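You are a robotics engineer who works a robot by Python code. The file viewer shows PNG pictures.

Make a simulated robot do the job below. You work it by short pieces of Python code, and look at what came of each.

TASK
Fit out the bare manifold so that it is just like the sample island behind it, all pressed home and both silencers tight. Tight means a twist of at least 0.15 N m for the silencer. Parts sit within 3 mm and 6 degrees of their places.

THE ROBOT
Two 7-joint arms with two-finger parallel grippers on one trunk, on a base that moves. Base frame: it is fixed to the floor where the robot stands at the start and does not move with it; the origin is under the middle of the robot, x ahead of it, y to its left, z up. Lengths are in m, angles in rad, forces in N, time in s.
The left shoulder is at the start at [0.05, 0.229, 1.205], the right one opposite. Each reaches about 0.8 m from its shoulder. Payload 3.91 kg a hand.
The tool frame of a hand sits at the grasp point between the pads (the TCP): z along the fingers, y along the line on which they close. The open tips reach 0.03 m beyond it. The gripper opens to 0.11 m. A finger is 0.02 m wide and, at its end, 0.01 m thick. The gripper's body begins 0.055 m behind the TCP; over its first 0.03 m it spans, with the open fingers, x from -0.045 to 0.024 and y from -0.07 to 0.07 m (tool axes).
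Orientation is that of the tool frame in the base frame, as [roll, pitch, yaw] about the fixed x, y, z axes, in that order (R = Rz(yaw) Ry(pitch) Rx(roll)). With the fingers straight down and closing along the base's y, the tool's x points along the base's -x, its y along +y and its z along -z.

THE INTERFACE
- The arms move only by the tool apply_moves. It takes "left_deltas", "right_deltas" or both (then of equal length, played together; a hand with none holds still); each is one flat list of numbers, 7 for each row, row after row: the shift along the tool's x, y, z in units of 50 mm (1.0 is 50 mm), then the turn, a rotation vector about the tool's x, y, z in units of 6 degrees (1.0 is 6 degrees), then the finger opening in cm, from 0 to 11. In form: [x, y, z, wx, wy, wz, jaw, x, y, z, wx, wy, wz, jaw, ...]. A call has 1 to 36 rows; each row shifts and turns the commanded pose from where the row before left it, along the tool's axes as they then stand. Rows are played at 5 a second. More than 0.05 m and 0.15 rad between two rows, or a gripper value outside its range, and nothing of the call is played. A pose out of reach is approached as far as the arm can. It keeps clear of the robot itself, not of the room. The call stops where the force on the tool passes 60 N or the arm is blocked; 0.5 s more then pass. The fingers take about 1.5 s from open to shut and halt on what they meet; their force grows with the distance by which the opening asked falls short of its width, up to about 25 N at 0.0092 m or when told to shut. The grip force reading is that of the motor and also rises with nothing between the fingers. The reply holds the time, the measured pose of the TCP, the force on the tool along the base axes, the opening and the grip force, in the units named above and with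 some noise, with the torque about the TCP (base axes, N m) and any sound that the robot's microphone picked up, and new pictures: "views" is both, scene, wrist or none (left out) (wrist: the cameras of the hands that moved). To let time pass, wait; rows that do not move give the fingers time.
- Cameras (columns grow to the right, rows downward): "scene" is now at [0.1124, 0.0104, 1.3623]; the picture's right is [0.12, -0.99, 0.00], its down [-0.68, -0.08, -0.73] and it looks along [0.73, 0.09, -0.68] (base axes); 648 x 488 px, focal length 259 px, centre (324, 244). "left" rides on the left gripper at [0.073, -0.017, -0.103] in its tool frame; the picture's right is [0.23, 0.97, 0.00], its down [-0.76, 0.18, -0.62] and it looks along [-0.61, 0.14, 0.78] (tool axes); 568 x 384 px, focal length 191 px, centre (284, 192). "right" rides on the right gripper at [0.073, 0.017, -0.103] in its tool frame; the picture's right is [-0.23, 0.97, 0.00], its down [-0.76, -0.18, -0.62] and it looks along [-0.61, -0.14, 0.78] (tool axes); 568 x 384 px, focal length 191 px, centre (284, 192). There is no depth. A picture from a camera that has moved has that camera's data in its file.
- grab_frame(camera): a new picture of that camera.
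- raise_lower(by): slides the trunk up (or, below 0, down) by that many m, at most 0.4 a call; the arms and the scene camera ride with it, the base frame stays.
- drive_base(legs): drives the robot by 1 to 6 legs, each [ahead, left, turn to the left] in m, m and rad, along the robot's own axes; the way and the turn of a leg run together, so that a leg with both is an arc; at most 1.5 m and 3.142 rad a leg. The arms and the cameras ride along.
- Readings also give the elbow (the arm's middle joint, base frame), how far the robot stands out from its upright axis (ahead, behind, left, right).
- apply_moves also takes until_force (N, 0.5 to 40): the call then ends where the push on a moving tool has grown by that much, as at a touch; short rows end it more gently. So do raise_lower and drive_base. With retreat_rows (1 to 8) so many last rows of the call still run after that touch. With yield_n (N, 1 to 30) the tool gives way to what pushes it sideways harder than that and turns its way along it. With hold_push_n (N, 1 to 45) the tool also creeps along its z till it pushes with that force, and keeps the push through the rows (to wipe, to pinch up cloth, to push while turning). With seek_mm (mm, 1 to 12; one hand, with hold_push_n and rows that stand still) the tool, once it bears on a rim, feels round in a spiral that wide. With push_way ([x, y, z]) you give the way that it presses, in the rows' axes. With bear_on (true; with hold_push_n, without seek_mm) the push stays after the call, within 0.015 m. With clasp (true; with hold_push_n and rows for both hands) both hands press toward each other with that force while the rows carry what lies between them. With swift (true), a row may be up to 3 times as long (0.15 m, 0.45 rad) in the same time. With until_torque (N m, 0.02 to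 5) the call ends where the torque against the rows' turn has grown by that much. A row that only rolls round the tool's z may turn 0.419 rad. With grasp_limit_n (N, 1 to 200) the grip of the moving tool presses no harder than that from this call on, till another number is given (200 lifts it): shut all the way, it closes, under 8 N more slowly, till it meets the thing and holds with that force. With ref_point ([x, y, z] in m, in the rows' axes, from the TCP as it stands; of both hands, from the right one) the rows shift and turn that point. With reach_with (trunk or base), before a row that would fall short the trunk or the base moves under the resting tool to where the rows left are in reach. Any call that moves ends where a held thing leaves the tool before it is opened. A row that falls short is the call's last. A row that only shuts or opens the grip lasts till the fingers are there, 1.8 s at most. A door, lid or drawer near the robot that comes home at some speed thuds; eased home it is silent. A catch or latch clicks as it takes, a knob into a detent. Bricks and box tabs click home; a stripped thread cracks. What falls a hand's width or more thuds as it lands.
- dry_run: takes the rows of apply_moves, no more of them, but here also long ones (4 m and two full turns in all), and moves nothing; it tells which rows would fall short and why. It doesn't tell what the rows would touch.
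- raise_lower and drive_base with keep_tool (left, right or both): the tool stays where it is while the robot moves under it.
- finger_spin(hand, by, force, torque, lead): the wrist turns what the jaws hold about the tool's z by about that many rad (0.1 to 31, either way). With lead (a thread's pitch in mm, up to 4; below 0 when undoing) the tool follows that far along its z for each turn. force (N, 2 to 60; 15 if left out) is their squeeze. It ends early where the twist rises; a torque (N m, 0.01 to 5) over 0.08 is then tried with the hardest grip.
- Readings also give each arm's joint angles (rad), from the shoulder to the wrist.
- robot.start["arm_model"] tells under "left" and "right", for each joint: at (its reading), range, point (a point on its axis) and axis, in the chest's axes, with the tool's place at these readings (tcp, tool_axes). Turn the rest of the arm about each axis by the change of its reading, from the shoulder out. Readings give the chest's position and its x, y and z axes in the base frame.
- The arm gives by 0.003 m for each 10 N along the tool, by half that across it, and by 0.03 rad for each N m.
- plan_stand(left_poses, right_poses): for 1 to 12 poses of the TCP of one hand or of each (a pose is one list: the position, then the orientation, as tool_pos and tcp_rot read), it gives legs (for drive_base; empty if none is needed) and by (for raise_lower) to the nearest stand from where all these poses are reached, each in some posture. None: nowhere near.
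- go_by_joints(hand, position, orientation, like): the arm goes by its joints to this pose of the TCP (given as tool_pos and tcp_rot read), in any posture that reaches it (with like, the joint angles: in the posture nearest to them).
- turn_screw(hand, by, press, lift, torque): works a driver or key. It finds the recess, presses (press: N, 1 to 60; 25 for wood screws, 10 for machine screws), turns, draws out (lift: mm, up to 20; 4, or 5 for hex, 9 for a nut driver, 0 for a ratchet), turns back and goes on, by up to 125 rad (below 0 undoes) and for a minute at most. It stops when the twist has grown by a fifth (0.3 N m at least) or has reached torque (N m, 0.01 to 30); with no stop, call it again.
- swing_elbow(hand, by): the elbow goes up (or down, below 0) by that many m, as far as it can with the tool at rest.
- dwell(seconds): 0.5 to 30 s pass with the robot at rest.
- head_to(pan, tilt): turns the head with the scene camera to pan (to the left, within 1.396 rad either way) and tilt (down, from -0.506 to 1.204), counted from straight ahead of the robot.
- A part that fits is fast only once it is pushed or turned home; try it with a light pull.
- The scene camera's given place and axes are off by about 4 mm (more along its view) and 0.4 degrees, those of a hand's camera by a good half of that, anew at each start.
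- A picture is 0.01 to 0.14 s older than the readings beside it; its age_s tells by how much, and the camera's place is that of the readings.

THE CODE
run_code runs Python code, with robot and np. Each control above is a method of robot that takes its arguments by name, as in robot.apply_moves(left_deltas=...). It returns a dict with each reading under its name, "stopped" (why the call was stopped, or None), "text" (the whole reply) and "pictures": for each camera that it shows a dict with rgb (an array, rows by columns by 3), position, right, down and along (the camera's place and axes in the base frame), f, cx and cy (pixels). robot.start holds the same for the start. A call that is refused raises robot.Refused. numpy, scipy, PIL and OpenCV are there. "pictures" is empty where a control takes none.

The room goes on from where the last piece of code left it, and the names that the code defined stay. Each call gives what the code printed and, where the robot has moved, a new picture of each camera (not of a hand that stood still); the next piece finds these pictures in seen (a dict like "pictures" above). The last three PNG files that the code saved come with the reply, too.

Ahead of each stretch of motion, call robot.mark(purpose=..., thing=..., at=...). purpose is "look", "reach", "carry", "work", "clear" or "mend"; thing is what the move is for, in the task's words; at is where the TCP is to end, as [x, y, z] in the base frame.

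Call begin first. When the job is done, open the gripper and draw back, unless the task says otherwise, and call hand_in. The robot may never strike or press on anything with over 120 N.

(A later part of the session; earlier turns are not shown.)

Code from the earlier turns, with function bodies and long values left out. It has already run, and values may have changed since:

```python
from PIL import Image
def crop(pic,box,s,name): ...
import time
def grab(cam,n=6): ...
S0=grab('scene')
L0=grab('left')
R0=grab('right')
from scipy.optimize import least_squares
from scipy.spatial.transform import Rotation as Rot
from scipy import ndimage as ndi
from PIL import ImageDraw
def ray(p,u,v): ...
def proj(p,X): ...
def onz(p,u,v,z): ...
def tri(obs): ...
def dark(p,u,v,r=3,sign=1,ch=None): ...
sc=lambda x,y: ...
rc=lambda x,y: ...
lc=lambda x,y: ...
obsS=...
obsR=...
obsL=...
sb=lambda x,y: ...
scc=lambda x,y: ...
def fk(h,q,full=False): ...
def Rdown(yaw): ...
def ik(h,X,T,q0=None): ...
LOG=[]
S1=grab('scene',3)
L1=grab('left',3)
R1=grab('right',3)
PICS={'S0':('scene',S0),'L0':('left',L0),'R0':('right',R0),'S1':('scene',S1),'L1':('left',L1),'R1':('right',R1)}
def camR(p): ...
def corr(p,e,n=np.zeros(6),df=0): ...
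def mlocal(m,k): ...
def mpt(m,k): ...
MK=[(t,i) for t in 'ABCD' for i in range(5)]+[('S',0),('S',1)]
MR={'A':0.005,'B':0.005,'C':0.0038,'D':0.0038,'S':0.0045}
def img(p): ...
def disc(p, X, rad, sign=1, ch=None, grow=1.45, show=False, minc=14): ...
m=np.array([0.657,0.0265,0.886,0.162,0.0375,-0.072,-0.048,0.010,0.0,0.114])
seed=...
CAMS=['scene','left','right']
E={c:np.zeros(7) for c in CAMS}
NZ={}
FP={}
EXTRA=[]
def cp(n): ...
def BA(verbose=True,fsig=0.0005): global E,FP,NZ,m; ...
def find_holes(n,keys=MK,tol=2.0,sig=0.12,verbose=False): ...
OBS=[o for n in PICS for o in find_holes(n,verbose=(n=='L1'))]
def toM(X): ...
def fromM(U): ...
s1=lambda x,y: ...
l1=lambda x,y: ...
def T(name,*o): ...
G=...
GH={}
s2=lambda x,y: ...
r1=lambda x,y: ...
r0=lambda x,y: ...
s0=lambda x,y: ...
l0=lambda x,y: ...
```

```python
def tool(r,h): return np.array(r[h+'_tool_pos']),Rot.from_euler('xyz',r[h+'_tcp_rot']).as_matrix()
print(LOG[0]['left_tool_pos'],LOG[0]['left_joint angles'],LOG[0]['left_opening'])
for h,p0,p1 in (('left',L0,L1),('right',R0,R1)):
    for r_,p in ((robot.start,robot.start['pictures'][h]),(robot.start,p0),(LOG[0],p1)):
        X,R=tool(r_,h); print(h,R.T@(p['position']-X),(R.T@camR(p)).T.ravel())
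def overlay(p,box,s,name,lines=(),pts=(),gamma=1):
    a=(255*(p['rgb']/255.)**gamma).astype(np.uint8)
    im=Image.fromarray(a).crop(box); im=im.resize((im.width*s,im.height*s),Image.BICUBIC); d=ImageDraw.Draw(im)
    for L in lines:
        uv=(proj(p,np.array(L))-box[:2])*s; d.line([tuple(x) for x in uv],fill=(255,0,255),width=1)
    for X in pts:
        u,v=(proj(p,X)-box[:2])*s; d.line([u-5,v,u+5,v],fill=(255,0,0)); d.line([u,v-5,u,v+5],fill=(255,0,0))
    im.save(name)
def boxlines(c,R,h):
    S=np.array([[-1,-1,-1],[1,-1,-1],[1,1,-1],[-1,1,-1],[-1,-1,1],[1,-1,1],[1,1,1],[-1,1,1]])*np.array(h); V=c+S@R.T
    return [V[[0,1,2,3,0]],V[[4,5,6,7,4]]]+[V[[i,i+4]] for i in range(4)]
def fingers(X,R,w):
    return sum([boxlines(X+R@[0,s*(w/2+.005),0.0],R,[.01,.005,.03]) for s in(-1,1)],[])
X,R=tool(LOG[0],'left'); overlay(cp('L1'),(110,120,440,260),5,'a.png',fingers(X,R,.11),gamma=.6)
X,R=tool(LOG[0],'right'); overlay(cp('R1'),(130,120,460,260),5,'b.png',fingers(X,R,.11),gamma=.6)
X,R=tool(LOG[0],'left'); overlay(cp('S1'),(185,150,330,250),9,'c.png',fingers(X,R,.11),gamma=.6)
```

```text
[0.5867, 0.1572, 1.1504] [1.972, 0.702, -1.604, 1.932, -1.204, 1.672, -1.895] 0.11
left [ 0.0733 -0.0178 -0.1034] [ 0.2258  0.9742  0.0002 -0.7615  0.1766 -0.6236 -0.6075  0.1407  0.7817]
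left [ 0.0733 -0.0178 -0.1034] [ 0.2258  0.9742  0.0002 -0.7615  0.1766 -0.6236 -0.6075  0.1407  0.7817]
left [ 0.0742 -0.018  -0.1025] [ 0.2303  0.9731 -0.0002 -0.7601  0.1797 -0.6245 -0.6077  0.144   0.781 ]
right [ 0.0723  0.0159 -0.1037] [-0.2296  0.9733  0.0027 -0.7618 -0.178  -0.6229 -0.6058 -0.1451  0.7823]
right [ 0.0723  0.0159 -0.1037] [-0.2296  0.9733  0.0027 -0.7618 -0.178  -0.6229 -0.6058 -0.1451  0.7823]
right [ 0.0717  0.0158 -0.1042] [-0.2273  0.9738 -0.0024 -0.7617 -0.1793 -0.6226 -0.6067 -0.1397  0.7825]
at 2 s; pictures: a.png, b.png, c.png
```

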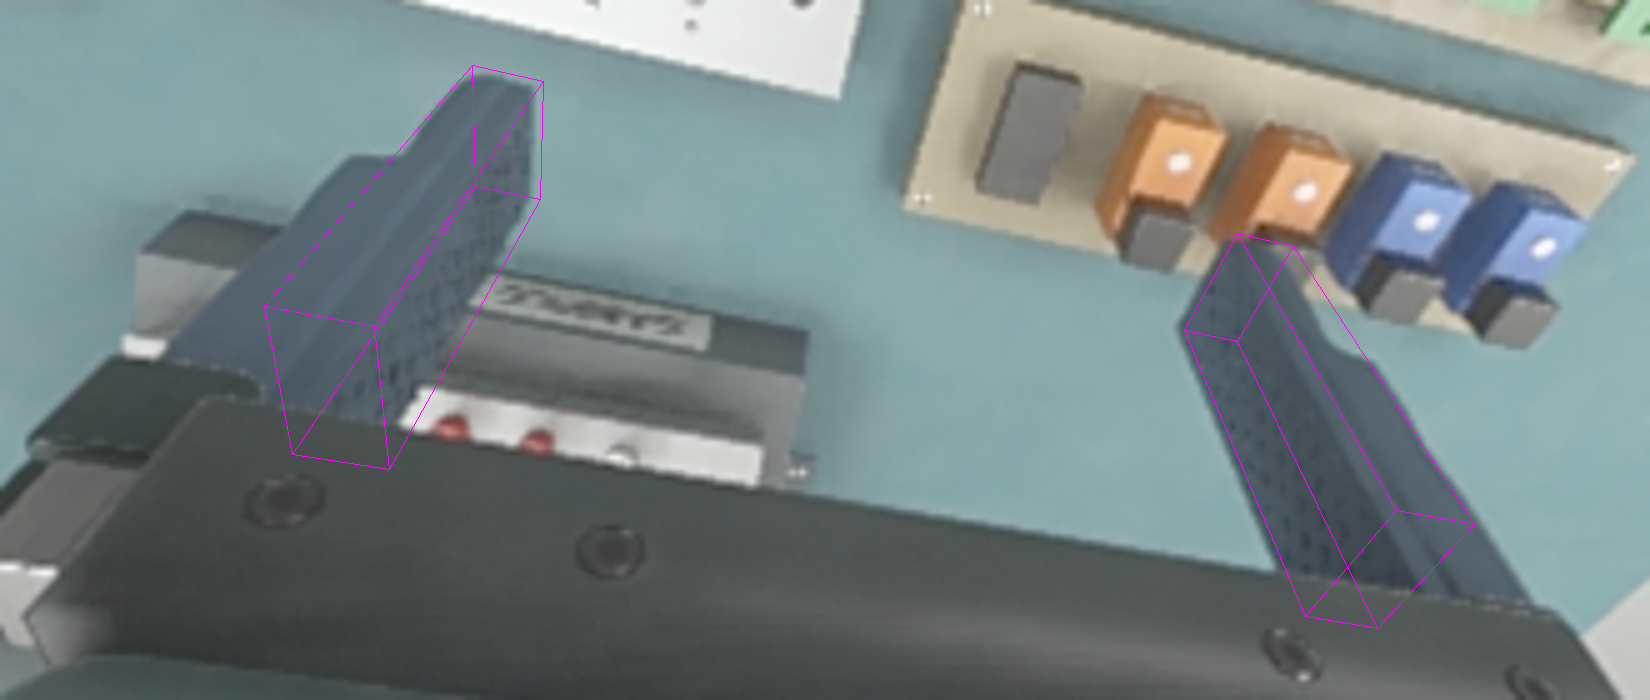

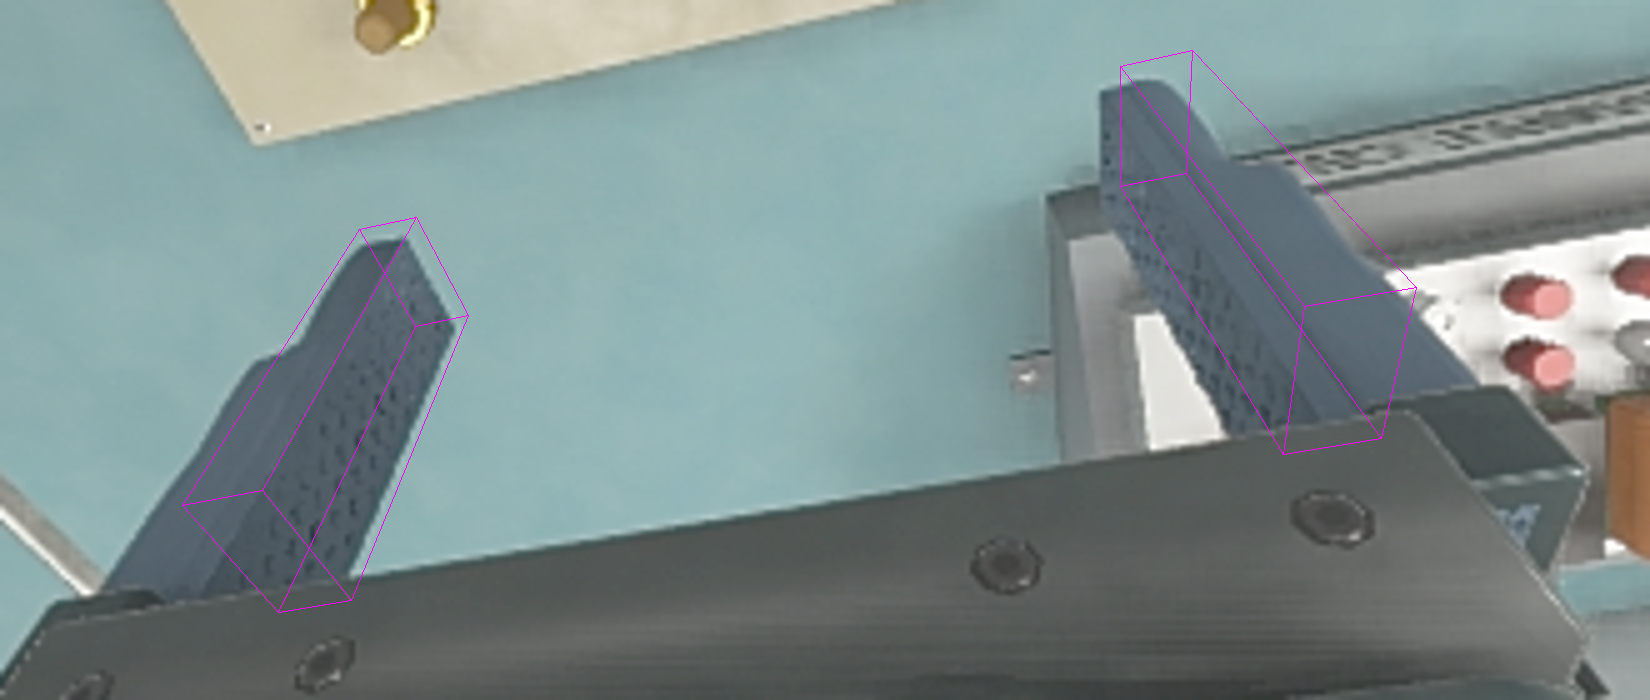

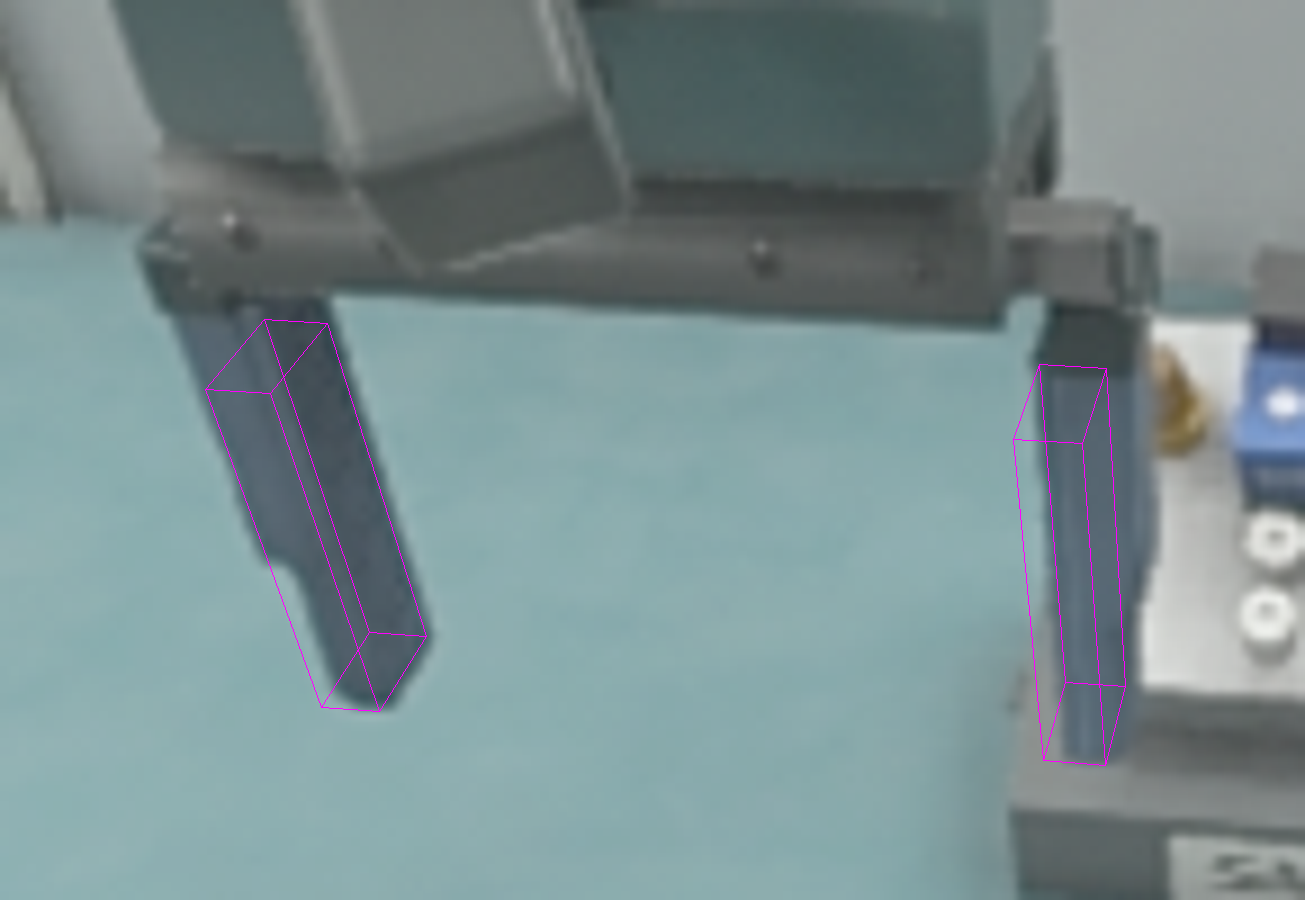

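```python
def edgepts(p,A,B,n=8,w=3.5,t0=.15,t1=.85,minc=14):
    # sub-pixel edge points near the projected 3D segment A-B
    g=img(p); out=[]; a,b=proj(p,A),proj(p,B); t=(b-a)/np.linalg.norm(b-a); nn=np.array([-t[1],t[0]])
    s=np.arange(-w-2.5,w+2.51,.1)
    for f in np.linspace(t0,t1,n):
        c=proj(p,A+(B-A)*f); P_=c+s[:,None,None]*nn+np.array([-.7,0,.7])[None,:,None]*t
        if P_[...,0].min()<1 or P_[...,1].min()<1 or P_[...,0].max()>g.shape[1]-1 or P_[...,1].max()>g.shape[0]-1: continue
        pr=np.stack([ndi.map_coordinates(g[...,k],[P_[...,1]-.5,P_[...,0]-.5],order=1).mean(1) for k in range(3)],1)
        gr=np.linalg.norm(ndi.gaussian_filter1d(pr,5,axis=0,order=1),axis=1); gr[abs(s)>w]=0; i=np.argmax(gr)
        if abs(s[i])>w-.15: continue
        lo,hi=pr[max(i-22,0):i-15].mean(0),pr[i+16:i+23].mean(0); d=hi-lo
        if np.linalg.norm(d)<minc: continue
        q=(pr[i-15:i+16]-lo)@d/(d@d); e=s[i]+1.55-q.sum()*.1
        out.append(c+e*nn)
    return np.array(out).reshape(-1,2)
def linedist(p,A,B,P_):
    a,b=proj(p,A),proj(p,B); t=(b-a)/np.linalg.norm(b-a); return (P_-a)@np.array([-t[1],t[0]])
def mount(h):
    s=-1 if h=='left' else 1
    M=np.array([[-s*.2284,.9736,0],[-.7612,-s*.1786,-.6235],[-.607,-s*.1424,.7818]]).T; U,_,Vt=np.linalg.svd(M)
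    return np.array([.073,s*.017,-.1033]),U@Vt
def toolcam(h,p,e=None):
    t,R=mount(h); q=dict(p); q['position']=t; q['right'],q['down'],q['along']=R.T
    e=E[h] if e is None else e
    return corr(q,e,df=e[6])
def fedges(w,g):
    wx,zt=g[0],g[1]; out={}
    for s in(-1,1):
        y=s*(w/2+g[2])
        out[s,'tip']=(np.array([wx,y,zt]),np.array([-wx,y,zt]))
        out[s,'far']=(np.array([-wx,y,zt]),np.array([-wx,y,zt-.035]))
        out[s,'near']=(np.array([wx,y,zt]),np.array([wx,y+s*.005,zt]))
    return out
FE=[]
for h,ps,w in(('left',(L0,L1),.11),('right',(R0,R1),.1097)):
    for p in ps:
        q=toolcam(h,p)
        for k,(A,B) in fedges(w,[.01,.03,0]).items():
            P_=edgepts(q,A,B,n=8 if k[1]!='near' else 3,w=5,t0=.25,t1=.8)
            print(h,k,np.round(linedist(q,A,B,P_),1))
            if p is L1 or p is R1: FE.append((h,w,k,P_))
SCR={'left':[dark(L1,110+x/5,120+y/5,r=5.5) for x,y in[(286,500),(610,551),(1291,655),(1528,688)]],'right':[dark(R1,130+x/5,120+y/5,r=5.5) for x,y in[(85,693),(324,665),(1007,566),(1333,518)]]}
print(SCR)
crop(L1,(150,205,440,275),5,'a.png');crop(R1,(130,205,420,275),5,'b.png')
```

```text
left (-1, 'tip') [1.  0.9 0.8 0.8 0.8 0.9 1.  1. ]
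left (-1, 'far') [-1.5  0.3  0.5  0.2  0.4  0.4  0.   0.4]
left (-1, 'near') [-3.3 -3.2 -3. ]
left (1, 'tip') [ 3.5  0.6  0.6  3.8 -0.3  0.3  0.4]
left (1, 'far') [1.2 2.  4.7 1.7 1.6 1.4 1.8 1.6]
left (1, 'near') [ 3.1  2.9 -2.1]
left (-1, 'tip') [0.9 0.8 0.8 0.8 0.8 0.9 0.9 0.9]
left (-1, 'far') [-0.3  0.2  0.3 -0.1  0.1 -0.8 -0.3 -0. ]
left (-1, 'near') [-3.4 -3.2 -3.1]
left (1, 'tip') [0.4 0.3 0.3 0.4 0.4 0.3 0.3 0.3]
left (1, 'far') [1.6 1.7 1.7 1.6 1.7 1.7 1.8 1.7]
left (1, 'near') [ 2.9  2.1 -1.5]
right (-1, 'tip') [ 2.4  2.5  2.6 -0.3  2.5  2.2  2.3  2.3]
right (-1, 'far') [1.9 2.  1.5 2.  2.  1.9 2.  2.1]
right (-1, 'near') [-2.  -1.2 -1.5]
right (1, 'tip') [2.9 2.8 2.9 2.8 2.8 2.9 2.9 2.6]
right (1, 'far') [3.  3.1 3.1 3.4 3.3 3.3 3.4 3.2]
right (1, 'near') [1.6 1.4 1.5]
right (-1, 'tip') [2.2 2.3 2.4 2.1 2.3 2.1 2.2 2.3]
right (-1, 'far') [1.9 1.9 1.8 1.9 2.  1.9 2.1 2.2]
right (-1, 'near') [-2.1 -1.3 -1.5]
right (1, 'tip') [2.9 2.8 2.8 2.8 2.8 2.8 2.6 2.8]
right (1, 'far') [ 3.3  3.1  3.1  3.5  3.7 -1.3  3.9  3.9]
right (1, 'near') [1.6 1.4 1.6]
{'left': [array([167.0755, 220.5014]), array([231.9819, 229.4789]), array([367.1735, 250.4649]), array([414.9753, 257.1939])], 'right': [array([147.964 , 259.5295]), array([194.8868, 253.1266]), array([330.0482, 234.512 ]), array([395.9872, 224.3358])]}
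at 2 s; pictures: a.png, b.png
```

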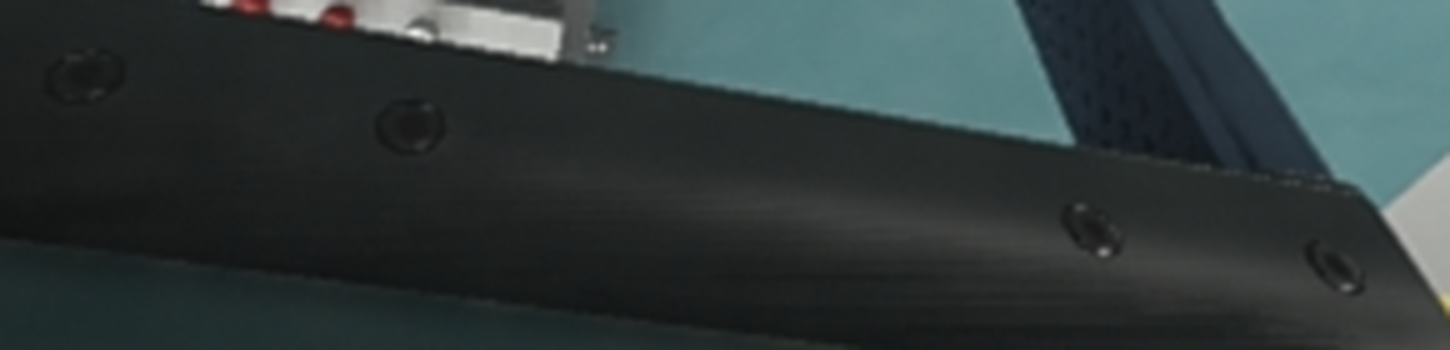

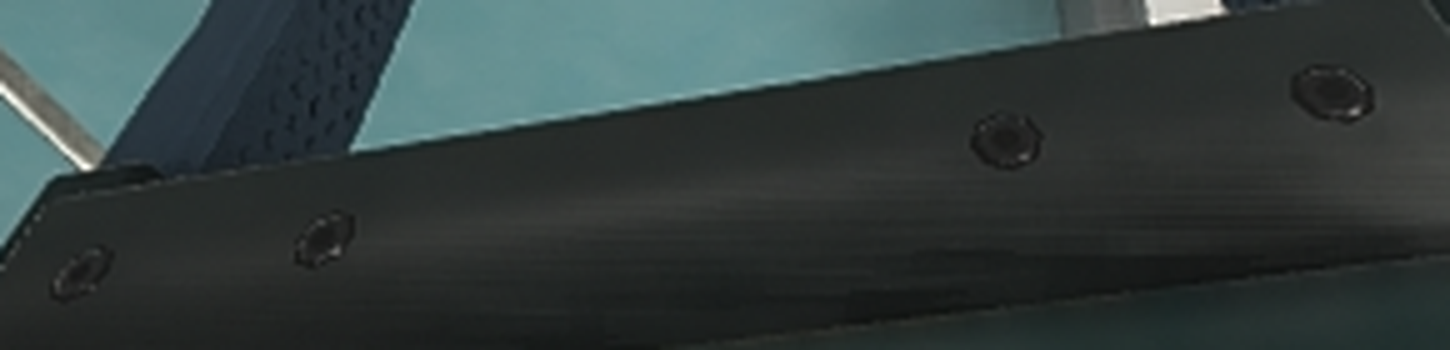

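```python
SCR={'left':[np.array([150+x/5,205+y/5]) for x,y in[(85,75.5),(410.5,126),(1092,230),(1335,266)]],'right':[np.array([130+x/5,205+y/5]) for x,y in[(81,273),(325,240),(1007,140),(1333,93)]]}
XP={'fg':np.array([.0095,.03,0.]),'sc':np.array([.024,-.06,.028,.052])}
def ex_f(mm,fp,e,xp):
    res=[]; tc={h:toolcam(h,L1 if h=='left' else R1,e[h]) for h in('left','right')}; g=xp['fg']
    for h,w,k,P_ in FE:
        if len(P_)==0: continue
        A,B=fedges(w,g)[k]; d=linedist(tc[h],A,B,P_)
        if k[1]=='near': d=d[:1]/.35
        else: d=d/.45
        res.append(d/(1+(d/2.)**2)**.3)
    s=xp['sc']
    for h in tc: res.append((proj(tc[h],[[s[0],y,s[1]] for y in(-s[3],-s[2],s[2],s[3])])-np.array(SCR[h])).ravel()/.3)
    res.append((g-[.01,.03,0])/[.001,.0005,.0004]); res.append([(s[0]-.024)/.002])
    return np.concatenate(res)
EXTRA=[ex_f]
def BA(verbose=True,fsig=0.0005,show=None):
    global m,E
    names=sorted({o[0] for o in OBS}); fk_=sorted({o[1] for o in OBS if o[1] not in MK},key=str)
    for k in fk_:
        if k not in FP: FP[k]=tri([(cp(o[0]),*o[2]) for o in OBS if o[1]==k])[0]
    xk=list(XP); xo=np.cumsum([0]+[len(XP[k]) for k in xk])
    x0=np.r_[m,np.concatenate([E[c] for c in CAMS]),np.concatenate([NZ.get(n,np.zeros(6)) for n in names]),np.ravel([FP[k] for k in fk_]),np.concatenate([XP[k] for k in xk])]
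    grp={n:[o for o in OBS if o[0]==n] for n in names}; UV={n:np.array([o[2] for o in grp[n]]) for n in names}; SG={n:np.array([o[3] for o in grp[n]])[:,None] for n in names}
    def un(x):
        e={c:x[10+7*i:17+7*i] for i,c in enumerate(CAMS)}; nz={n:x[31+6*i:37+6*i] for i,n in enumerate(names)}; b=31+6*len(names); b2=b+3*len(fk_)
        return x[:10],e,nz,{k:x[b+3*i:b+3*i+3] for i,k in enumerate(fk_)},{k:x[b2+xo[i]:b2+xo[i+1]] for i,k in enumerate(xk)}
    def f(x,rep=False):
        mm,e,nz,fp,xp=un(x); res=[]; pts={k:mpt(mm,k) for k in MK}; pts.update(fp)
        for n in names:
            c,p=PICS[n]; q=corr(p,e[c],nz[n],e[c][6]); d=proj(q,np.array([pts[o[1]] for o in grp[n]]))-UV[n]
            if rep and (show is None or n in show): print(n,len(d),'rms %.2f max %.2f'%(np.sqrt((d**2).mean()),abs(d).max()),grp[n][np.argmax(abs(d).max(1))][1],'nz',np.round(nz[n]*1000,2))
            d=d/SG[n]; res.append((d/(1+(d/2.5)**2)**.25).ravel())
            res.append(nz[n]/np.array(p.get('sig',NSIG)))
        for c in CAMS:
            s=1 if c=='scene' else .6
            res.append(e[c]/np.array([.003*s,.003*s,.005*s,.005*s,.005*s,.005*s,fsig]))
        for g in EXTRA:
            res.append(np.atleast_1d(g(mm,fp,e,xp)))
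            if rep: print(g.__name__,'rms %.2f'%np.sqrt((res[-1]**2).mean()))
        return np.concatenate(res)
    s=least_squares(f,x0,x_scale=0.001,method='trf',max_nfev=25)
    m,E,nz,fp,xp=un(s.x.copy()); NZ.update(nz); FP.update(fp); XP.update(xp)
    C=np.linalg.pinv(s.jac.T@s.jac); sd=np.sqrt(np.diag(C))
    if verbose:
        f(s.x,True); print('m',m,'\n sd',np.round(sd[:10]*1000,2))
        for i,c in enumerate(CAMS): print(c,np.round(E[c]*1000,2),'sd',np.round(sd[10+7*i:17+7*i]*1000,2))
        print({k:np.round(v*1000,2) for k,v in XP.items()})
NSIG=[.0003]*3+[.0007]*3
BA()
tc={h:toolcam(h,L1 if h=='left' else R1) for h in('left','right')}
for h,w,k,P_ in FE: print(h,k,np.round(linedist(tc[h],*fedges(w,XP['fg'])[k],P_),1))
```

```text
L0 15 rms 0.05 max 0.13 ('D', 0) nz [ 0.2   0.01  0.04  0.06 -0.3   0.27]
L1 22 rms 0.04 max 0.11 ('C', 4) nz [-0.01  0.07 -0.06  0.06  0.11  0.19]
R0 18 rms 0.05 max 0.17 ('S', 0) nz [-0.13  0.12  0.11  0.79 -0.06  0.19]
R1 10 rms 0.07 max 0.12 ('D', 1) nz [-0.04 -0.24 -0.08 -0.4   0.14 -0.03]
S0 21 rms 0.05 max 0.18 ('S', 0) nz [ 0.02 -0.01  0.01 -0.03 -0.1  -0.05]
S1 22 rms 0.04 max 0.11 ('S', 0) nz [-0.04  0.04 -0.02  0.14  0.14  0.03]
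ex_f rms 0.59
m [ 0.6495  0.0329  0.8886  0.1553  0.037  -0.0708 -0.0469  0.01   -0.0002  0.1127] 
 sd [0.65 0.28 1.13 0.86 0.04 0.11 0.09 0.04 0.08 0.15]
scene [-4.32  1.77 -0.59  0.08 -4.09  5.43  0.01] sd [1.11 1.29 1.01 1.97 1.76 1.13 0.5 ]
left [-1.74 -1.46 -1.97  1.3  -2.14 -4.02  0.07] sd [0.17 0.37 0.96 1.31 1.01 0.82 0.49]
right [ 3.04 -2.32 -1.65 -0.06  3.49 -2.67 -0.04] sd [0.16 0.37 0.96 1.41 0.92 0.79 0.49]
{'fg': array([ 9.41, 29.86, -0.15]), 'sc': array([ 23.01, -62.37,  24.74,  45.1 ])}
left (-1, 'tip') [-0.1 -0.1 -0.1 -0.1 -0.2 -0.  -0.  -0.1]
left (-1, 'far') [-0.4  0.1  0.2 -0.2 -0.  -0.9 -0.4 -0.1]
left (-1, 'near') [-0.1  0.   0.1]
left (1, 'tip') [ 0.1 -0.1  0.   0.1  0.1  0.   0.  -0.1]
left (1, 'far') [ 0.   0.1  0.  -0.   0.  -0.   0.  -0.1]
left (1, 'near') [-0.  -0.9 -4.4]
right (-1, 'tip') [-0.1 -0.   0.1 -0.1  0.  -0.1 -0.1  0.1]
right (-1, 'far') [0.1 0.1 0.  0.1 0.2 0.  0.2 0.2]
right (-1, 'near') [-0.4  0.4  0.2]
right (1, 'tip') [-0.2 -0.3 -0.2 -0.2 -0.2 -0.2 -0.4 -0.2]
right (1, 'far') [ 0.1 -0.2 -0.3  0.1  0.2 -4.8  0.3  0.2]
right (1, 'near') [-0.5 -0.7 -0.5]
at 2 s; pictures: none, as the robot has not moved
```

```python
from scipy.spatial.transform import Slerp
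MNT={h:mount(h) for h in('left','right')}
def camtool(p,h):
    t,Rm=MNT[h]; R=camR(p)@Rm.T; return p['position']-R@t,R
CUR={'left':camtool(L1,'left'),'right':camtool(R1,'right')}; JAW={'left':.11,'right':.11}
MDAT={'left':[],'right':[]}
for h,ps in(('left',(L0,L1)),('right',(R0,R1))):
    for r_,p in zip((robot.start,LOG[0]),ps): MDAT[h].append((tool(r_,h),p['position'].copy(),camR(p)))
def RM(yaw): return Rdown(m[3]+yaw)
def rows_of(h,poses,start=None):
    X,R=CUR[h] if start is None else start; out=[]
    for X2,R2,j in poses:
        out+=list(R.T@(X2-X)/.05)+list(Rot.from_matrix(R.T@R2).as_rotvec()/np.radians(6))+[j*100]; X,R=X2,R2
    return [float(a) for a in out]
def path(h,wps,R2=None,jaw=None,step=.04,rstep=.125,jspan=(0,.7),rspan=(0,.9),nmin=2,start=None,rad=.025,jaw0=None):
    # rounded polyline through wps (base frame), eased at both ends
    X,R=CUR[h] if start is None else start; R2=R if R2 is None else R2; j0=JAW[h] if jaw0 is None else jaw0; jaw=j0 if jaw is None else jaw
    W=[X]+[np.array(w,float) for w in wps]; pts=[W[0]]
    for a,b,c in zip(W,W[1:],W[2:]):
        la,lc_=np.linalg.norm(a-b),np.linalg.norm(c-b); p0=b+(a-b)/la*min(rad,la*.5); p1=b+(c-b)/lc_*min(rad,lc_*.5)
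        pts+=[(1-t)**2*p0+2*t*(1-t)*b+t*t*p1 for t in np.linspace(0,1,9)]
    pts=np.array(pts+[W[-1]]); s=np.r_[0,np.cumsum(np.linalg.norm(np.diff(pts,axis=0),axis=1)+1e-9)]
    rv=Rot.from_matrix(R.T@R2).as_rotvec()
    for n in range(nmin,37):
        t=np.arange(n+1)/n; e=.3*t+.7*(3*t*t-2*t**3); er=np.clip((t-rspan[0])/(rspan[1]-rspan[0]),0,1); er=.6*er+.4*(3*er*er-2*er**3)
        if np.diff(e).max()*s[-1]<=step and np.diff(er).max()*np.linalg.norm(rv)<=rstep: break
    ej=np.clip((t-jspan[0])/(jspan[1]-jspan[0]),0,1)
    return [(np.array([np.interp(e[i]*s[-1],s,pts[:,k]) for k in range(3)]),R@Rot.from_rotvec(rv*er[i]).as_matrix(),j0+(jaw-j0)*ej[i]) for i in range(1,n+1)]
NP=[0]; LAST={}
def status(h,r):
    X,R=CUR[h]; rv=Rot.from_matrix(R@RM(0).T).as_euler('zyx')
    print(h,'t=%.1f'%r['clock'],'M',np.round(toM(X)*1000,2),'yaw %.2f'%np.degrees(rv[0]),'tilt',np.round(np.degrees(rv[1:]),2),'F',r[h+'_wrist_force'],'Mo',r[h+'_moment'],'open',r[h+'_opening'],'grip',r[h+'_finger_force'],'stopped:',r['stopped'])
    known=('clock','left_','right_','trunk','robot x','stands','chest','head')
    ex=[l for l in r['text'].split('\n') if l and not l.startswith(known)]
    if ex: print('   >>',ex)
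def after(h,r,n=2):
    LOG.append(r); p=grab(h,n); NP[0]+=1; name='%s%d'%(h[0].upper(),NP[0]+1); PICS[name]=(h,p); LAST[h]=name
    CUR[h]=camtool(p,h); MDAT[h].append((tool(r,h),p['position'].copy(),camR(p))); p['open']=r[h+'_opening']; status(h,r); return name
def play(h,poses,**kw):
    r=robot.apply_moves(**{h+'_deltas':rows_of(h,poses)},**kw); JAW[h]=poses[-1][2]; after(h,r); return r
def dry(h,poses): print(robot.dry_run(**{h+'_deltas':rows_of(h,poses)})['text'])
GH={}
for i in G: GH[i]=[tri([s1(*a),l1(*b)])[0] for a,b in G[i]]; print(i,np.round(toM(np.mean(GH[i],0))*1000,1))
g0=toM(np.mean(GH[0],0))
Y90=np.pi/2
ps=path('left',[fromM([g0[0],g0[1],1.0]),fromM([g0[0],g0[1],0.945])],RM(Y90),jaw=.068)
print(len(ps)); dry('left',ps)
```

```text
0 [-84.7 214.6 882.7]
1 [-84.8 269.3 882.9]
2 [-84.8 324.1 882.6]
3 [-84.7 372.2 882.6]
4 [-84.7 434.2 882.3]
17
every row is in reach
at 2 s; pictures: scene
```

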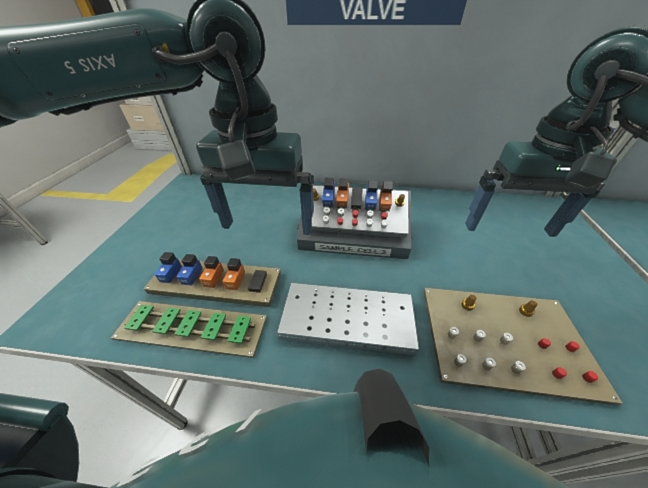

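```python
robot.mark(purpose='reach',thing='gasket',at=list(map(float,ps[-1][0])))
r=play('left',ps); print(np.round(toM(ps[-1][0])*1000,2)); print(r['text'])
p=cp(LAST['left']); crop(p,(130,40,430,240),5,'a.png')
```

```text
left t=5.9 M [-83.94 215.38 943.49] yaw 89.88 tilt [0.24 0.06] F [0.4, -0.5, -0.4] Mo [0.01, 0.0, -0.03] open 0.0679 grip 0.0 stopped: None
   >> ["left joints allow a turn about the tool's z of: [2.618, -3.316]"]
[-84.73 214.63 945.  ]
clock: 5.9
left_tool_pos: [0.5333, 0.2343, 0.9445]
left_tcp_rot: [3.138, 0.003, -1.418]
left_wrist_force: [0.4, -0.5, -0.4]
left_moment: [0.01, 0.0, -0.03]
left_opening: 0.0679
left_finger_force: 0.0
left_joint angles: [1.686, 1.011, -1.958, 2.203, -1.693, 1.306, -0.38]
left_elbow: [0.371, 0.4707, 1.2182]
right_tool_pos: [0.712, -0.2013, 1.1247]
right_tcp_rot: [-3.14, 0.0, -2.983]
right_wrist_force: [0.8, 0.1, 0.7]
right_moment: [0.02, -0.02, 0.0]
right_opening: 0.1097
right_finger_force: 0.0
right_joint angles: [1.59, 0.841, -1.243, 1.731, -1.499, 1.906, -2.236]
right_elbow: [0.557, -0.4406, 1.2163]
left joints allow a turn about the tool's z of: [2.618, -3.316]
trunk travel left (down, up): [-0.425, 0.078]
robot x, y, heading: [0.2202, -0.0399, 0.161]
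stands out: [0.509, 0.295, 0.547, 0.517]
chest position: [0.2201, -0.0397, 1.2054]
chest axes: [[0.9873, 0.1588, 0.0], [-0.1588, 0.9873, 0.0], [0.0, 0.0, 1.0]]
head pan, tilt: [0.124, 0.75]
at 6 s; pictures: scene, left, a.png
```

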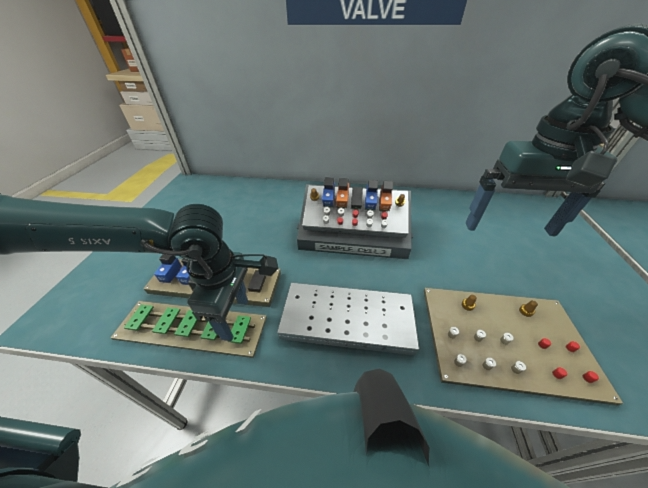

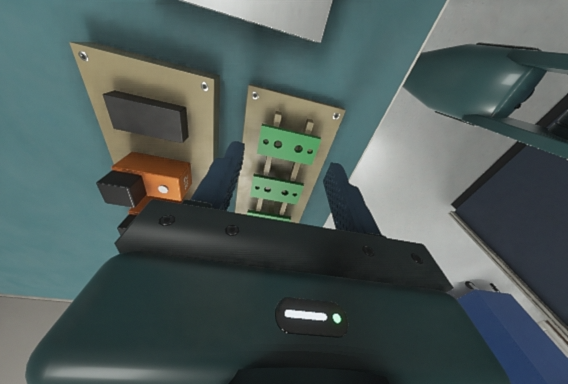

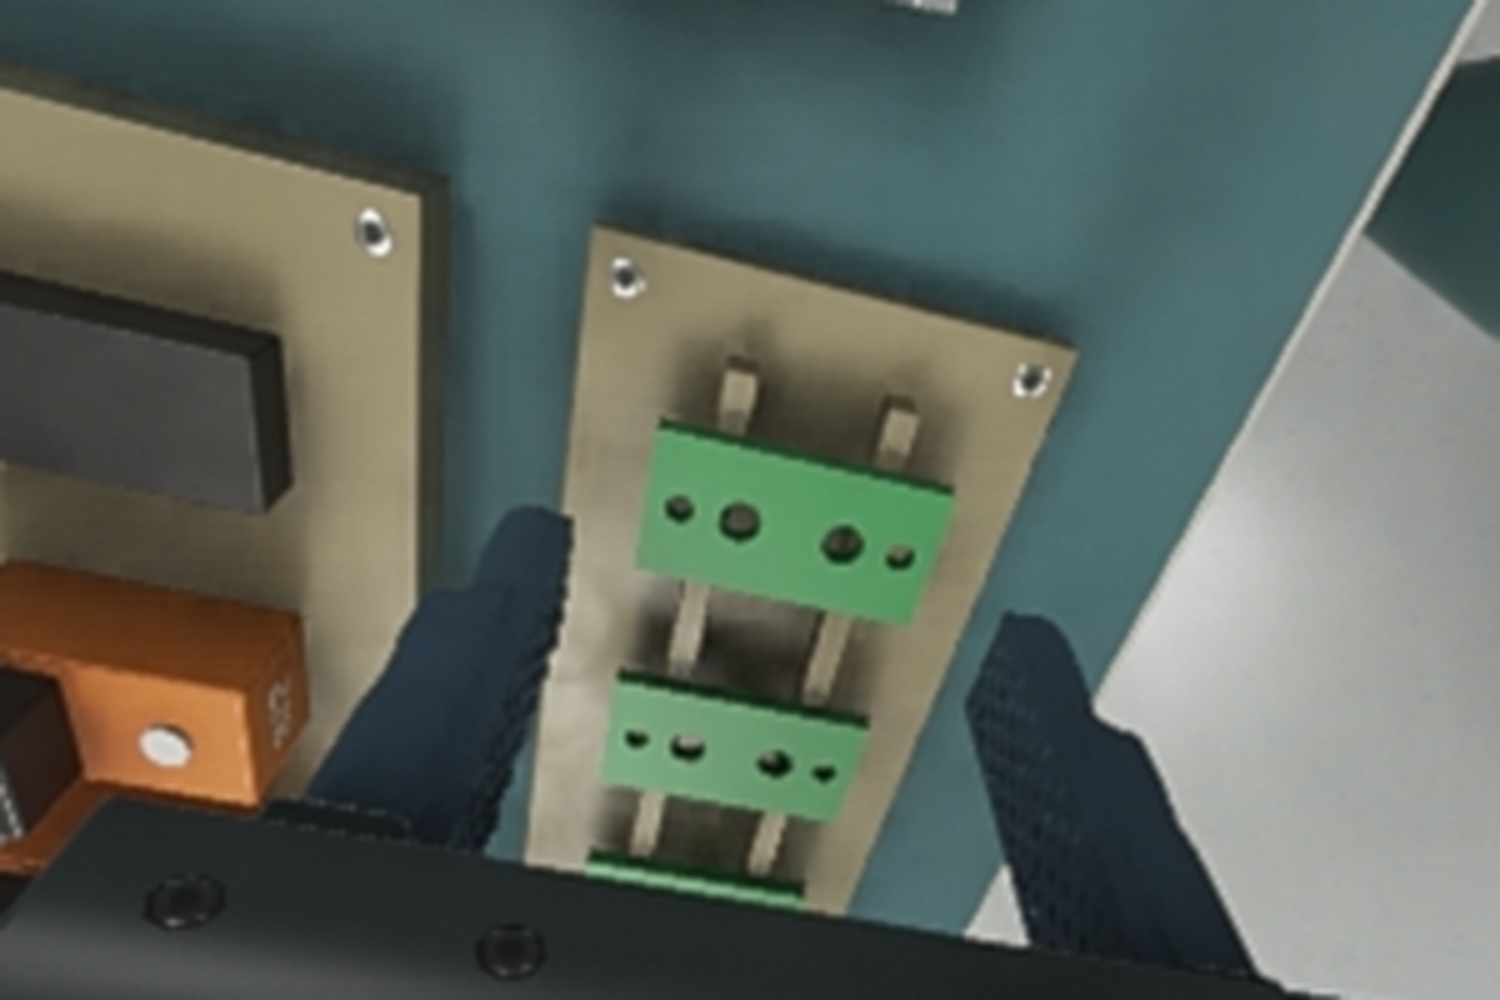

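```python
def Rz(a): return Rot.from_euler('z',a).as_matrix()
def rect(c,R,L,W): 
    V=c+np.array([[-L,-W,0],[L,-W,0],[L,W,0],[-L,W,0]])/2@R.T; return [(V[i],V[(i+1)%4]) for i in range(4)]
XP['gd']=np.array([.056,.028,.010,.022,.0])  # L,W,port offset,pin offset, (edge bias px/1000)
def gholes(c,R,d): return c+np.array([[-d[3],0,0],[-d[2],0,0],[d[2],0,0],[d[3],0,0]])@R.T
def gobs(p,c,R,w=2.0,edges=(0,1,2,3),holes=(0,1,2,3),n=8):
    d=XP['gd']; ed=[(i,edgepts(p,A,B,n=n,w=w)) for i,(A,B) in enumerate(rect(c,R,d[0],d[1])) if i in edges]
    ho=[]
    for i,X in enumerate(gholes(c,R,d)):
        if i not in holes: continue
        o=disc(p,X,[.0028,.004,.004,.0028][i],ch=[-1,1,0],grow=1.4,minc=12)
        if o is not None and np.linalg.norm(o[0]-proj(p,X))<w+.5: ho.append((i,o[0],o[3]))
    return ed,ho
def gres(p,c,R,d,ob):
    ed,ho=ob; rc_=rect(c,R,d[0],d[1]); H=gholes(c,R,d)
    r=[linedist(p,*rc_[i],P_)/.35 for i,P_ in ed if len(P_)]+[(proj(p,H[i])-uv)/.15 for i,uv,_ in ho]
    r=np.concatenate(r); return r/(1+(r/2)**2)**.35
def gfit(p,c,yaw,fixz=None,sz=.003,**kw):
    x=np.r_[c,yaw]; z0=c[2]
    for w in(3.5,1.8,1.3):
        ob=gobs(p,x[:3],Rz(x[3]),w=w,**kw)
        x=least_squares(lambda x:np.r_[gres(p,x[:3],Rz(x[3]),XP['gd'],ob),(x[2]-z0)/sz],x,x_scale=.001).x
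    return x,ob
def gshow(p,x,ob):
    d=XP['gd'];rc_=rect(x[:3],Rz(x[3]),d[0],d[1]);H=gholes(x[:3],Rz(x[3]),d)
    print('  M',np.round(toM(x[:3])*1000,2),'yaw %.2f'%np.degrees(x[3]-m[3]),'edges',[round(float(np.median(linedist(p,*rc_[i],P_))),2) for i,P_ in ob[0] if len(P_)],'holes',[(np.round(uv-proj(p,H[i]),2).tolist(),round(r*2000,1)) for i,uv,r in ob[1]])
GO=[]
for n in ['L2','L1','S1']:
    for i in range(5):
        if n=='L2' and i>1: continue
        p=cp(n); x,ob=gfit(p,np.mean(GH[i],0),m[3],sz=.003 if n=='L2' else .0003); print(n,i); gshow(p,x,ob); GO.append((n,i,ob))
        if n=='L1': XP['g%d'%i]=x
```

```text
L2 0
  M [-86.49 216.71 879.1 ] yaw -0.24 edges [-0.01, -0.02, 0.39, -0.02] holes [([-0.57, -0.42], np.float64(5.1)), ([-0.04, -0.21], np.float64(7.2)), ([0.08, -0.14], np.float64(7.1)), ([0.58, -0.03], np.float64(5.0))]
L2 1
  M [-86.25 271.44 879.63] yaw -0.07 edges [0.05, -0.08, 0.43, 0.01] holes [([-0.54, -0.18], np.float64(5.2)), ([-0.19, -0.03], np.float64(7.3)), ([0.2, -0.29], np.float64(7.3)), ([0.6, -0.0], np.float64(5.1))]
L1 0
  M [-84.71 214.29 882.67] yaw 0.31 edges [0.04, -0.14, 0.09, -0.05] holes [([-0.16, 0.44], np.float64(5.3)), ([0.01, -0.01], np.float64(7.2)), ([0.03, -0.05], np.float64(7.3)), ([-0.01, -0.52], np.float64(5.3))]
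L1 1
  M [-84.62 268.75 882.86] yaw 0.38 edges [-0.01, -0.25, 0.03, -0.06] holes [([-0.15, 0.41], np.float64(5.4)), ([0.01, -0.04], np.float64(7.4)), ([-0.04, -0.01], np.float64(7.3))]
L1 2
  M [-84.59 323.66 882.58] yaw 0.45 edges [0.02, -0.21, 0.27, -0.03] holes [([-0.24, 0.44], np.float64(5.3)), ([-0.14, 0.0], np.float64(7.5)), ([-0.03, -0.44], np.float64(7.4))]
L1 3
  M [-84.55 371.51 882.54] yaw 0.69 edges [0.03, -0.08, 0.16, 0.06] holes [([-0.31, 0.41], np.float64(5.4)), ([-0.23, 0.03], np.float64(7.4)), ([0.04, -0.21], np.float64(7.3))]
L1 4
  M [-84.53 433.05 882.3 ] yaw 0.23 edges [0.0, -0.05, 0.08, -0.0] holes [([-0.12, 0.01], np.float64(7.4)), ([-0.04, -0.21], np.float64(7.4))]
S1 0
  M [-85.08 214.56 882.7 ] yaw 0.04 edges [0.17, -0.25, 0.17, -0.09] holes [([0.12, 0.01], np.float64(7.6)), ([-0.1, -0.03], np.float64(7.3))]
S1 1
  M [-85.16 269.47 882.89] yaw -0.54 edges [0.13, -0.18, 0.14, -0.25] holes [([0.13, 0.04], np.float64(7.7)), ([-0.07, 0.08], np.float64(7.7))]
S1 2
  M [-84.97 324.52 882.61] yaw 0.59 edges [0.07, -0.13, 0.34, -0.26] holes [([0.11, 0.1], np.float64(7.6)), ([0.05, 0.09], np.float64(7.9))]
S1 3
  M [-84.96 372.65 882.54] yaw 0.21 edges [0.1, -0.28, 0.14, -0.36] holes [([0.15, 0.03], np.float64(7.7)), ([-0.02, 0.0], np.float64(7.2))]
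S1 4
  M [-84.92 434.5  882.31] yaw 0.87 edges [0.01, 0.04, 0.1, -0.22] holes [([0.08, 0.06], np.float64(7.6)), ([0.0, 0.04], np.float64(7.5))]
at 6 s; pictures: none, as the robot has not moved
```

```python
R2=grab('right',3); S2=grab('scene',3); PICS['R2']=('right',R2); PICS['S2']=('scene',S2)
for a,b,nb in((R1,R2,'R2'),(S1,S2,'S2')):
    print((b['position']-a['position'])*1000, Rot.from_matrix(camR(b)@camR(a).T).as_rotvec()*1000)
    oa={o[1]:o[2] for o in OBS if o[0]==nb[0]+'1'}; ob_=find_holes(nb)
    print(np.round(np.mean([o[2]-oa[o[1]] for o in ob_ if o[1] in oa],0),3), 'pred',np.round(np.mean([proj(b,mpt(m,k))-proj(a,mpt(m,k)) for k in oa],0),3))
    OBS+=ob_
for h in MDAT:
    for (X,R),c,Rc in MDAT[h]: print(h,np.round(R.T@(c-X)*1000,2),np.round(Rot.from_matrix(R.T@Rc@MNT[h][1].T).as_rotvec()*1000,1))
print(LOG[-1]['pictures']['left']['position'],PICS['L2'][1]['position'])
for r_ in (robot.start,LOG[0],LOG[1]):
    for h in('left','right'):
        x,t=fk(h,r_[h+'_joint angles']); C=np.array(r_['chest axes']).T; print(h,np.round((np.array(r_['chest position'])+C@x-r_[h+'_tool_pos'])*1000,2))
```

```text
[0.1 0.2 0.3] [-0.1061 -0.2462  0.4193]
[-0.199 -0.111] pred [-0.228 -0.076]
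[ 0.   0.2 -0.9] [-0.114  -0.5975  0.2653]
[ 0.061 -0.038] pred [ 0.095 -0.051]
left [  73.34  -17.75 -103.37] [ 0.1 -0.2  2.6]
left [  74.17  -18.02 -102.48] [-0.5 -1.2 -2. ]
left [  74.47  -16.75 -102.38] [-0.3  1.3 -0.3]
right [  72.28   15.88 -103.67] [2.5 1.3 1.2]
right [  71.69   15.75 -104.23] [-2.5  0.5 -1.1]
Traceback (most recent call last):
  File "code18", line 10, in <module>
    print(LOG[-1]['pictures']['left']['position'],PICS['L2'][1]['position'])
          ~~~~~~~~~~~~~~~~~~~^^^^^^^^
KeyError: 'left'
at 6 s; pictures: none, as the robot has not moved
```

```python
NSIG=[.00005]*3+[.0001]*3; NZ.clear()
XP['gd']=np.array([.056,.028,.010,.0215,.0]); XP['dm']=np.zeros(6)
for i in range(5): XP.pop('g%d'%i,None)
XP['gv']=np.array([toM(np.mean(GH[i],0))[1] for i in range(5)]); XP['gu']=np.full(5,-.085); XP['gy']=np.zeros(5); XP['gz']=np.array([.8825])
def fromMm(mm,U):
    c,s=np.cos(mm[3]),np.sin(mm[3]); return np.array([mm[0]+c*U[0]-s*U[1],mm[1]+s*U[0]+c*U[1],U[2]])
def ex_g(mm,fp,e,xp):
    res=[]; cams={}
    for n,i,ob in GO:
        if n not in cams: c,p=PICS[n]; cams[n]=corr(p,e[c],df=e[c][6])
        res.append(gres(cams[n],fromMm(mm,[xp['gu'][i],xp['gv'][i],xp['gz'][0]]),Rz(mm[3]+xp['gy'][i]),xp['gd'],ob)*(1 if n not in('L1','S1') else .5))
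    res.append([xp['gd'][4]*1e3]); return np.concatenate(res)
def mountd(h,d):
    t,R=mount(h); s=np.array([1,-1 if h=='left' else 1,1]); return t+d[:3]*s,Rot.from_rotvec(d[3:]*s*s[1]).as_matrix()@R
def toolcam(h,p,e=None,d=None):
    t,R=mountd(h,XP['dm'] if d is None else d); q=dict(p); q['position']=t; q['right'],q['down'],q['along']=R.T
    e=E[h] if e is None else e
    return corr(q,e,df=e[6])
def ex_f(mm,fp,e,xp):
    res=[]; tc={h:toolcam(h,L1 if h=='left' else R1,e[h],xp['dm']) for h in('left','right')}; g=xp['fg']
    for h,w,k,P_ in FE:
        if len(P_)==0: continue
        A,B=fedges(w,g)[k]; d=linedist(tc[h],A,B,P_)
        d=d[:1]/.35 if k[1]=='near' else d/.45
        res.append(d/(1+(d/2.)**2)**.3)
    s=xp['sc']
    for h in tc: res.append((proj(tc[h],[[s[0],y,s[1]] for y in(-s[3],-s[2],s[2],s[3])])-np.array(SCR[h])).ravel()/.3)
    res.append((g-[.01,.03,0])/[.001,.0005,.0004]); res.append([(s[0]-.024)/.002]); res.append(xp['dm']/np.array([.0003,.0002,.0003,.001,.001,.001]))
    return np.concatenate(res)
EXTRA=[ex_f,ex_g]
t=time.time(); BA(); print(time.time()-t)
```

```text
L0 15 rms 0.08 max 0.17 ('A', 0) nz [ 0.03 -0.03  0.02 -0.05 -0.06 -0.03]
L1 22 rms 0.06 max 0.17 ('C', 4) nz [-0.02  0.05 -0.03  0.08  0.05  0.04]
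R0 18 rms 0.07 max 0.22 ('S', 0) nz [-0.01  0.04  0.03  0.11 -0.02  0.03]
R1 10 rms 0.08 max 0.14 ('S', 1) nz [-0.01 -0.03 -0.02 -0.05  0.01 -0.  ]
R2 10 rms 0.09 max 0.19 ('D', 0) nz [ 0.01 -0.04 -0.02 -0.07 -0.01 -0.02]
S0 21 rms 0.06 max 0.22 ('S', 0) nz [ 0.01 -0.02  0.   -0.04 -0.02 -0.05]
S1 22 rms 0.05 max 0.13 ('S', 0) nz [-0.01  0.03 -0.    0.05  0.02  0.04]
S2 22 rms 0.05 max 0.12 ('A', 3) nz [ 0.    0.01  0.01  0.01 -0.01  0.01]
ex_f rms 0.61
ex_g rms 0.44
m [ 0.6487  0.0327  0.8905  0.1567  0.0369 -0.0708 -0.0469  0.01   -0.0002  0.1126] 
 sd [0.24 0.13 0.8  0.42 0.03 0.06 0.06 0.03 0.06 0.09]
scene [-5.94  2.4  -2.03  2.12 -1.74  3.49  0.04] sd [0.58 0.74 0.65 1.03 0.9  0.6  0.5 ]
left [-1.65 -1.69 -4.15 -0.62 -1.67 -4.82 -0.08] sd [0.23 0.45 0.64 0.83 0.65 0.53 0.47]
right [ 2.78 -2.71 -3.83 -3.62  4.35 -3.94 -0.23] sd [0.2  0.45 0.64 0.83 0.51 0.49 0.48]
{'fg': array([ 9.52, 29.91,  0.58]), 'sc': array([ 23.55, -63.45,  25.08,  45.72]), 'gd': array([55.26, 28.1 ,  9.75, 21.09,  0.  ]), 'dm': array([-0.22,  0.06,  0.03, -0.31, -0.26, -0.26]), 'gv': array([214.33, 268.74, 323.95, 371.86, 433.32]), 'gu': array([-84.84, -84.69, -84.43, -84.35, -84.3 ]), 'gy': array([-4.28, -4.09,  1.66,  5.24,  3.56]), 'gz': array([883.63])}
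3.428055763244629
at 6 s; pictures: none, as the robot has not moved
```

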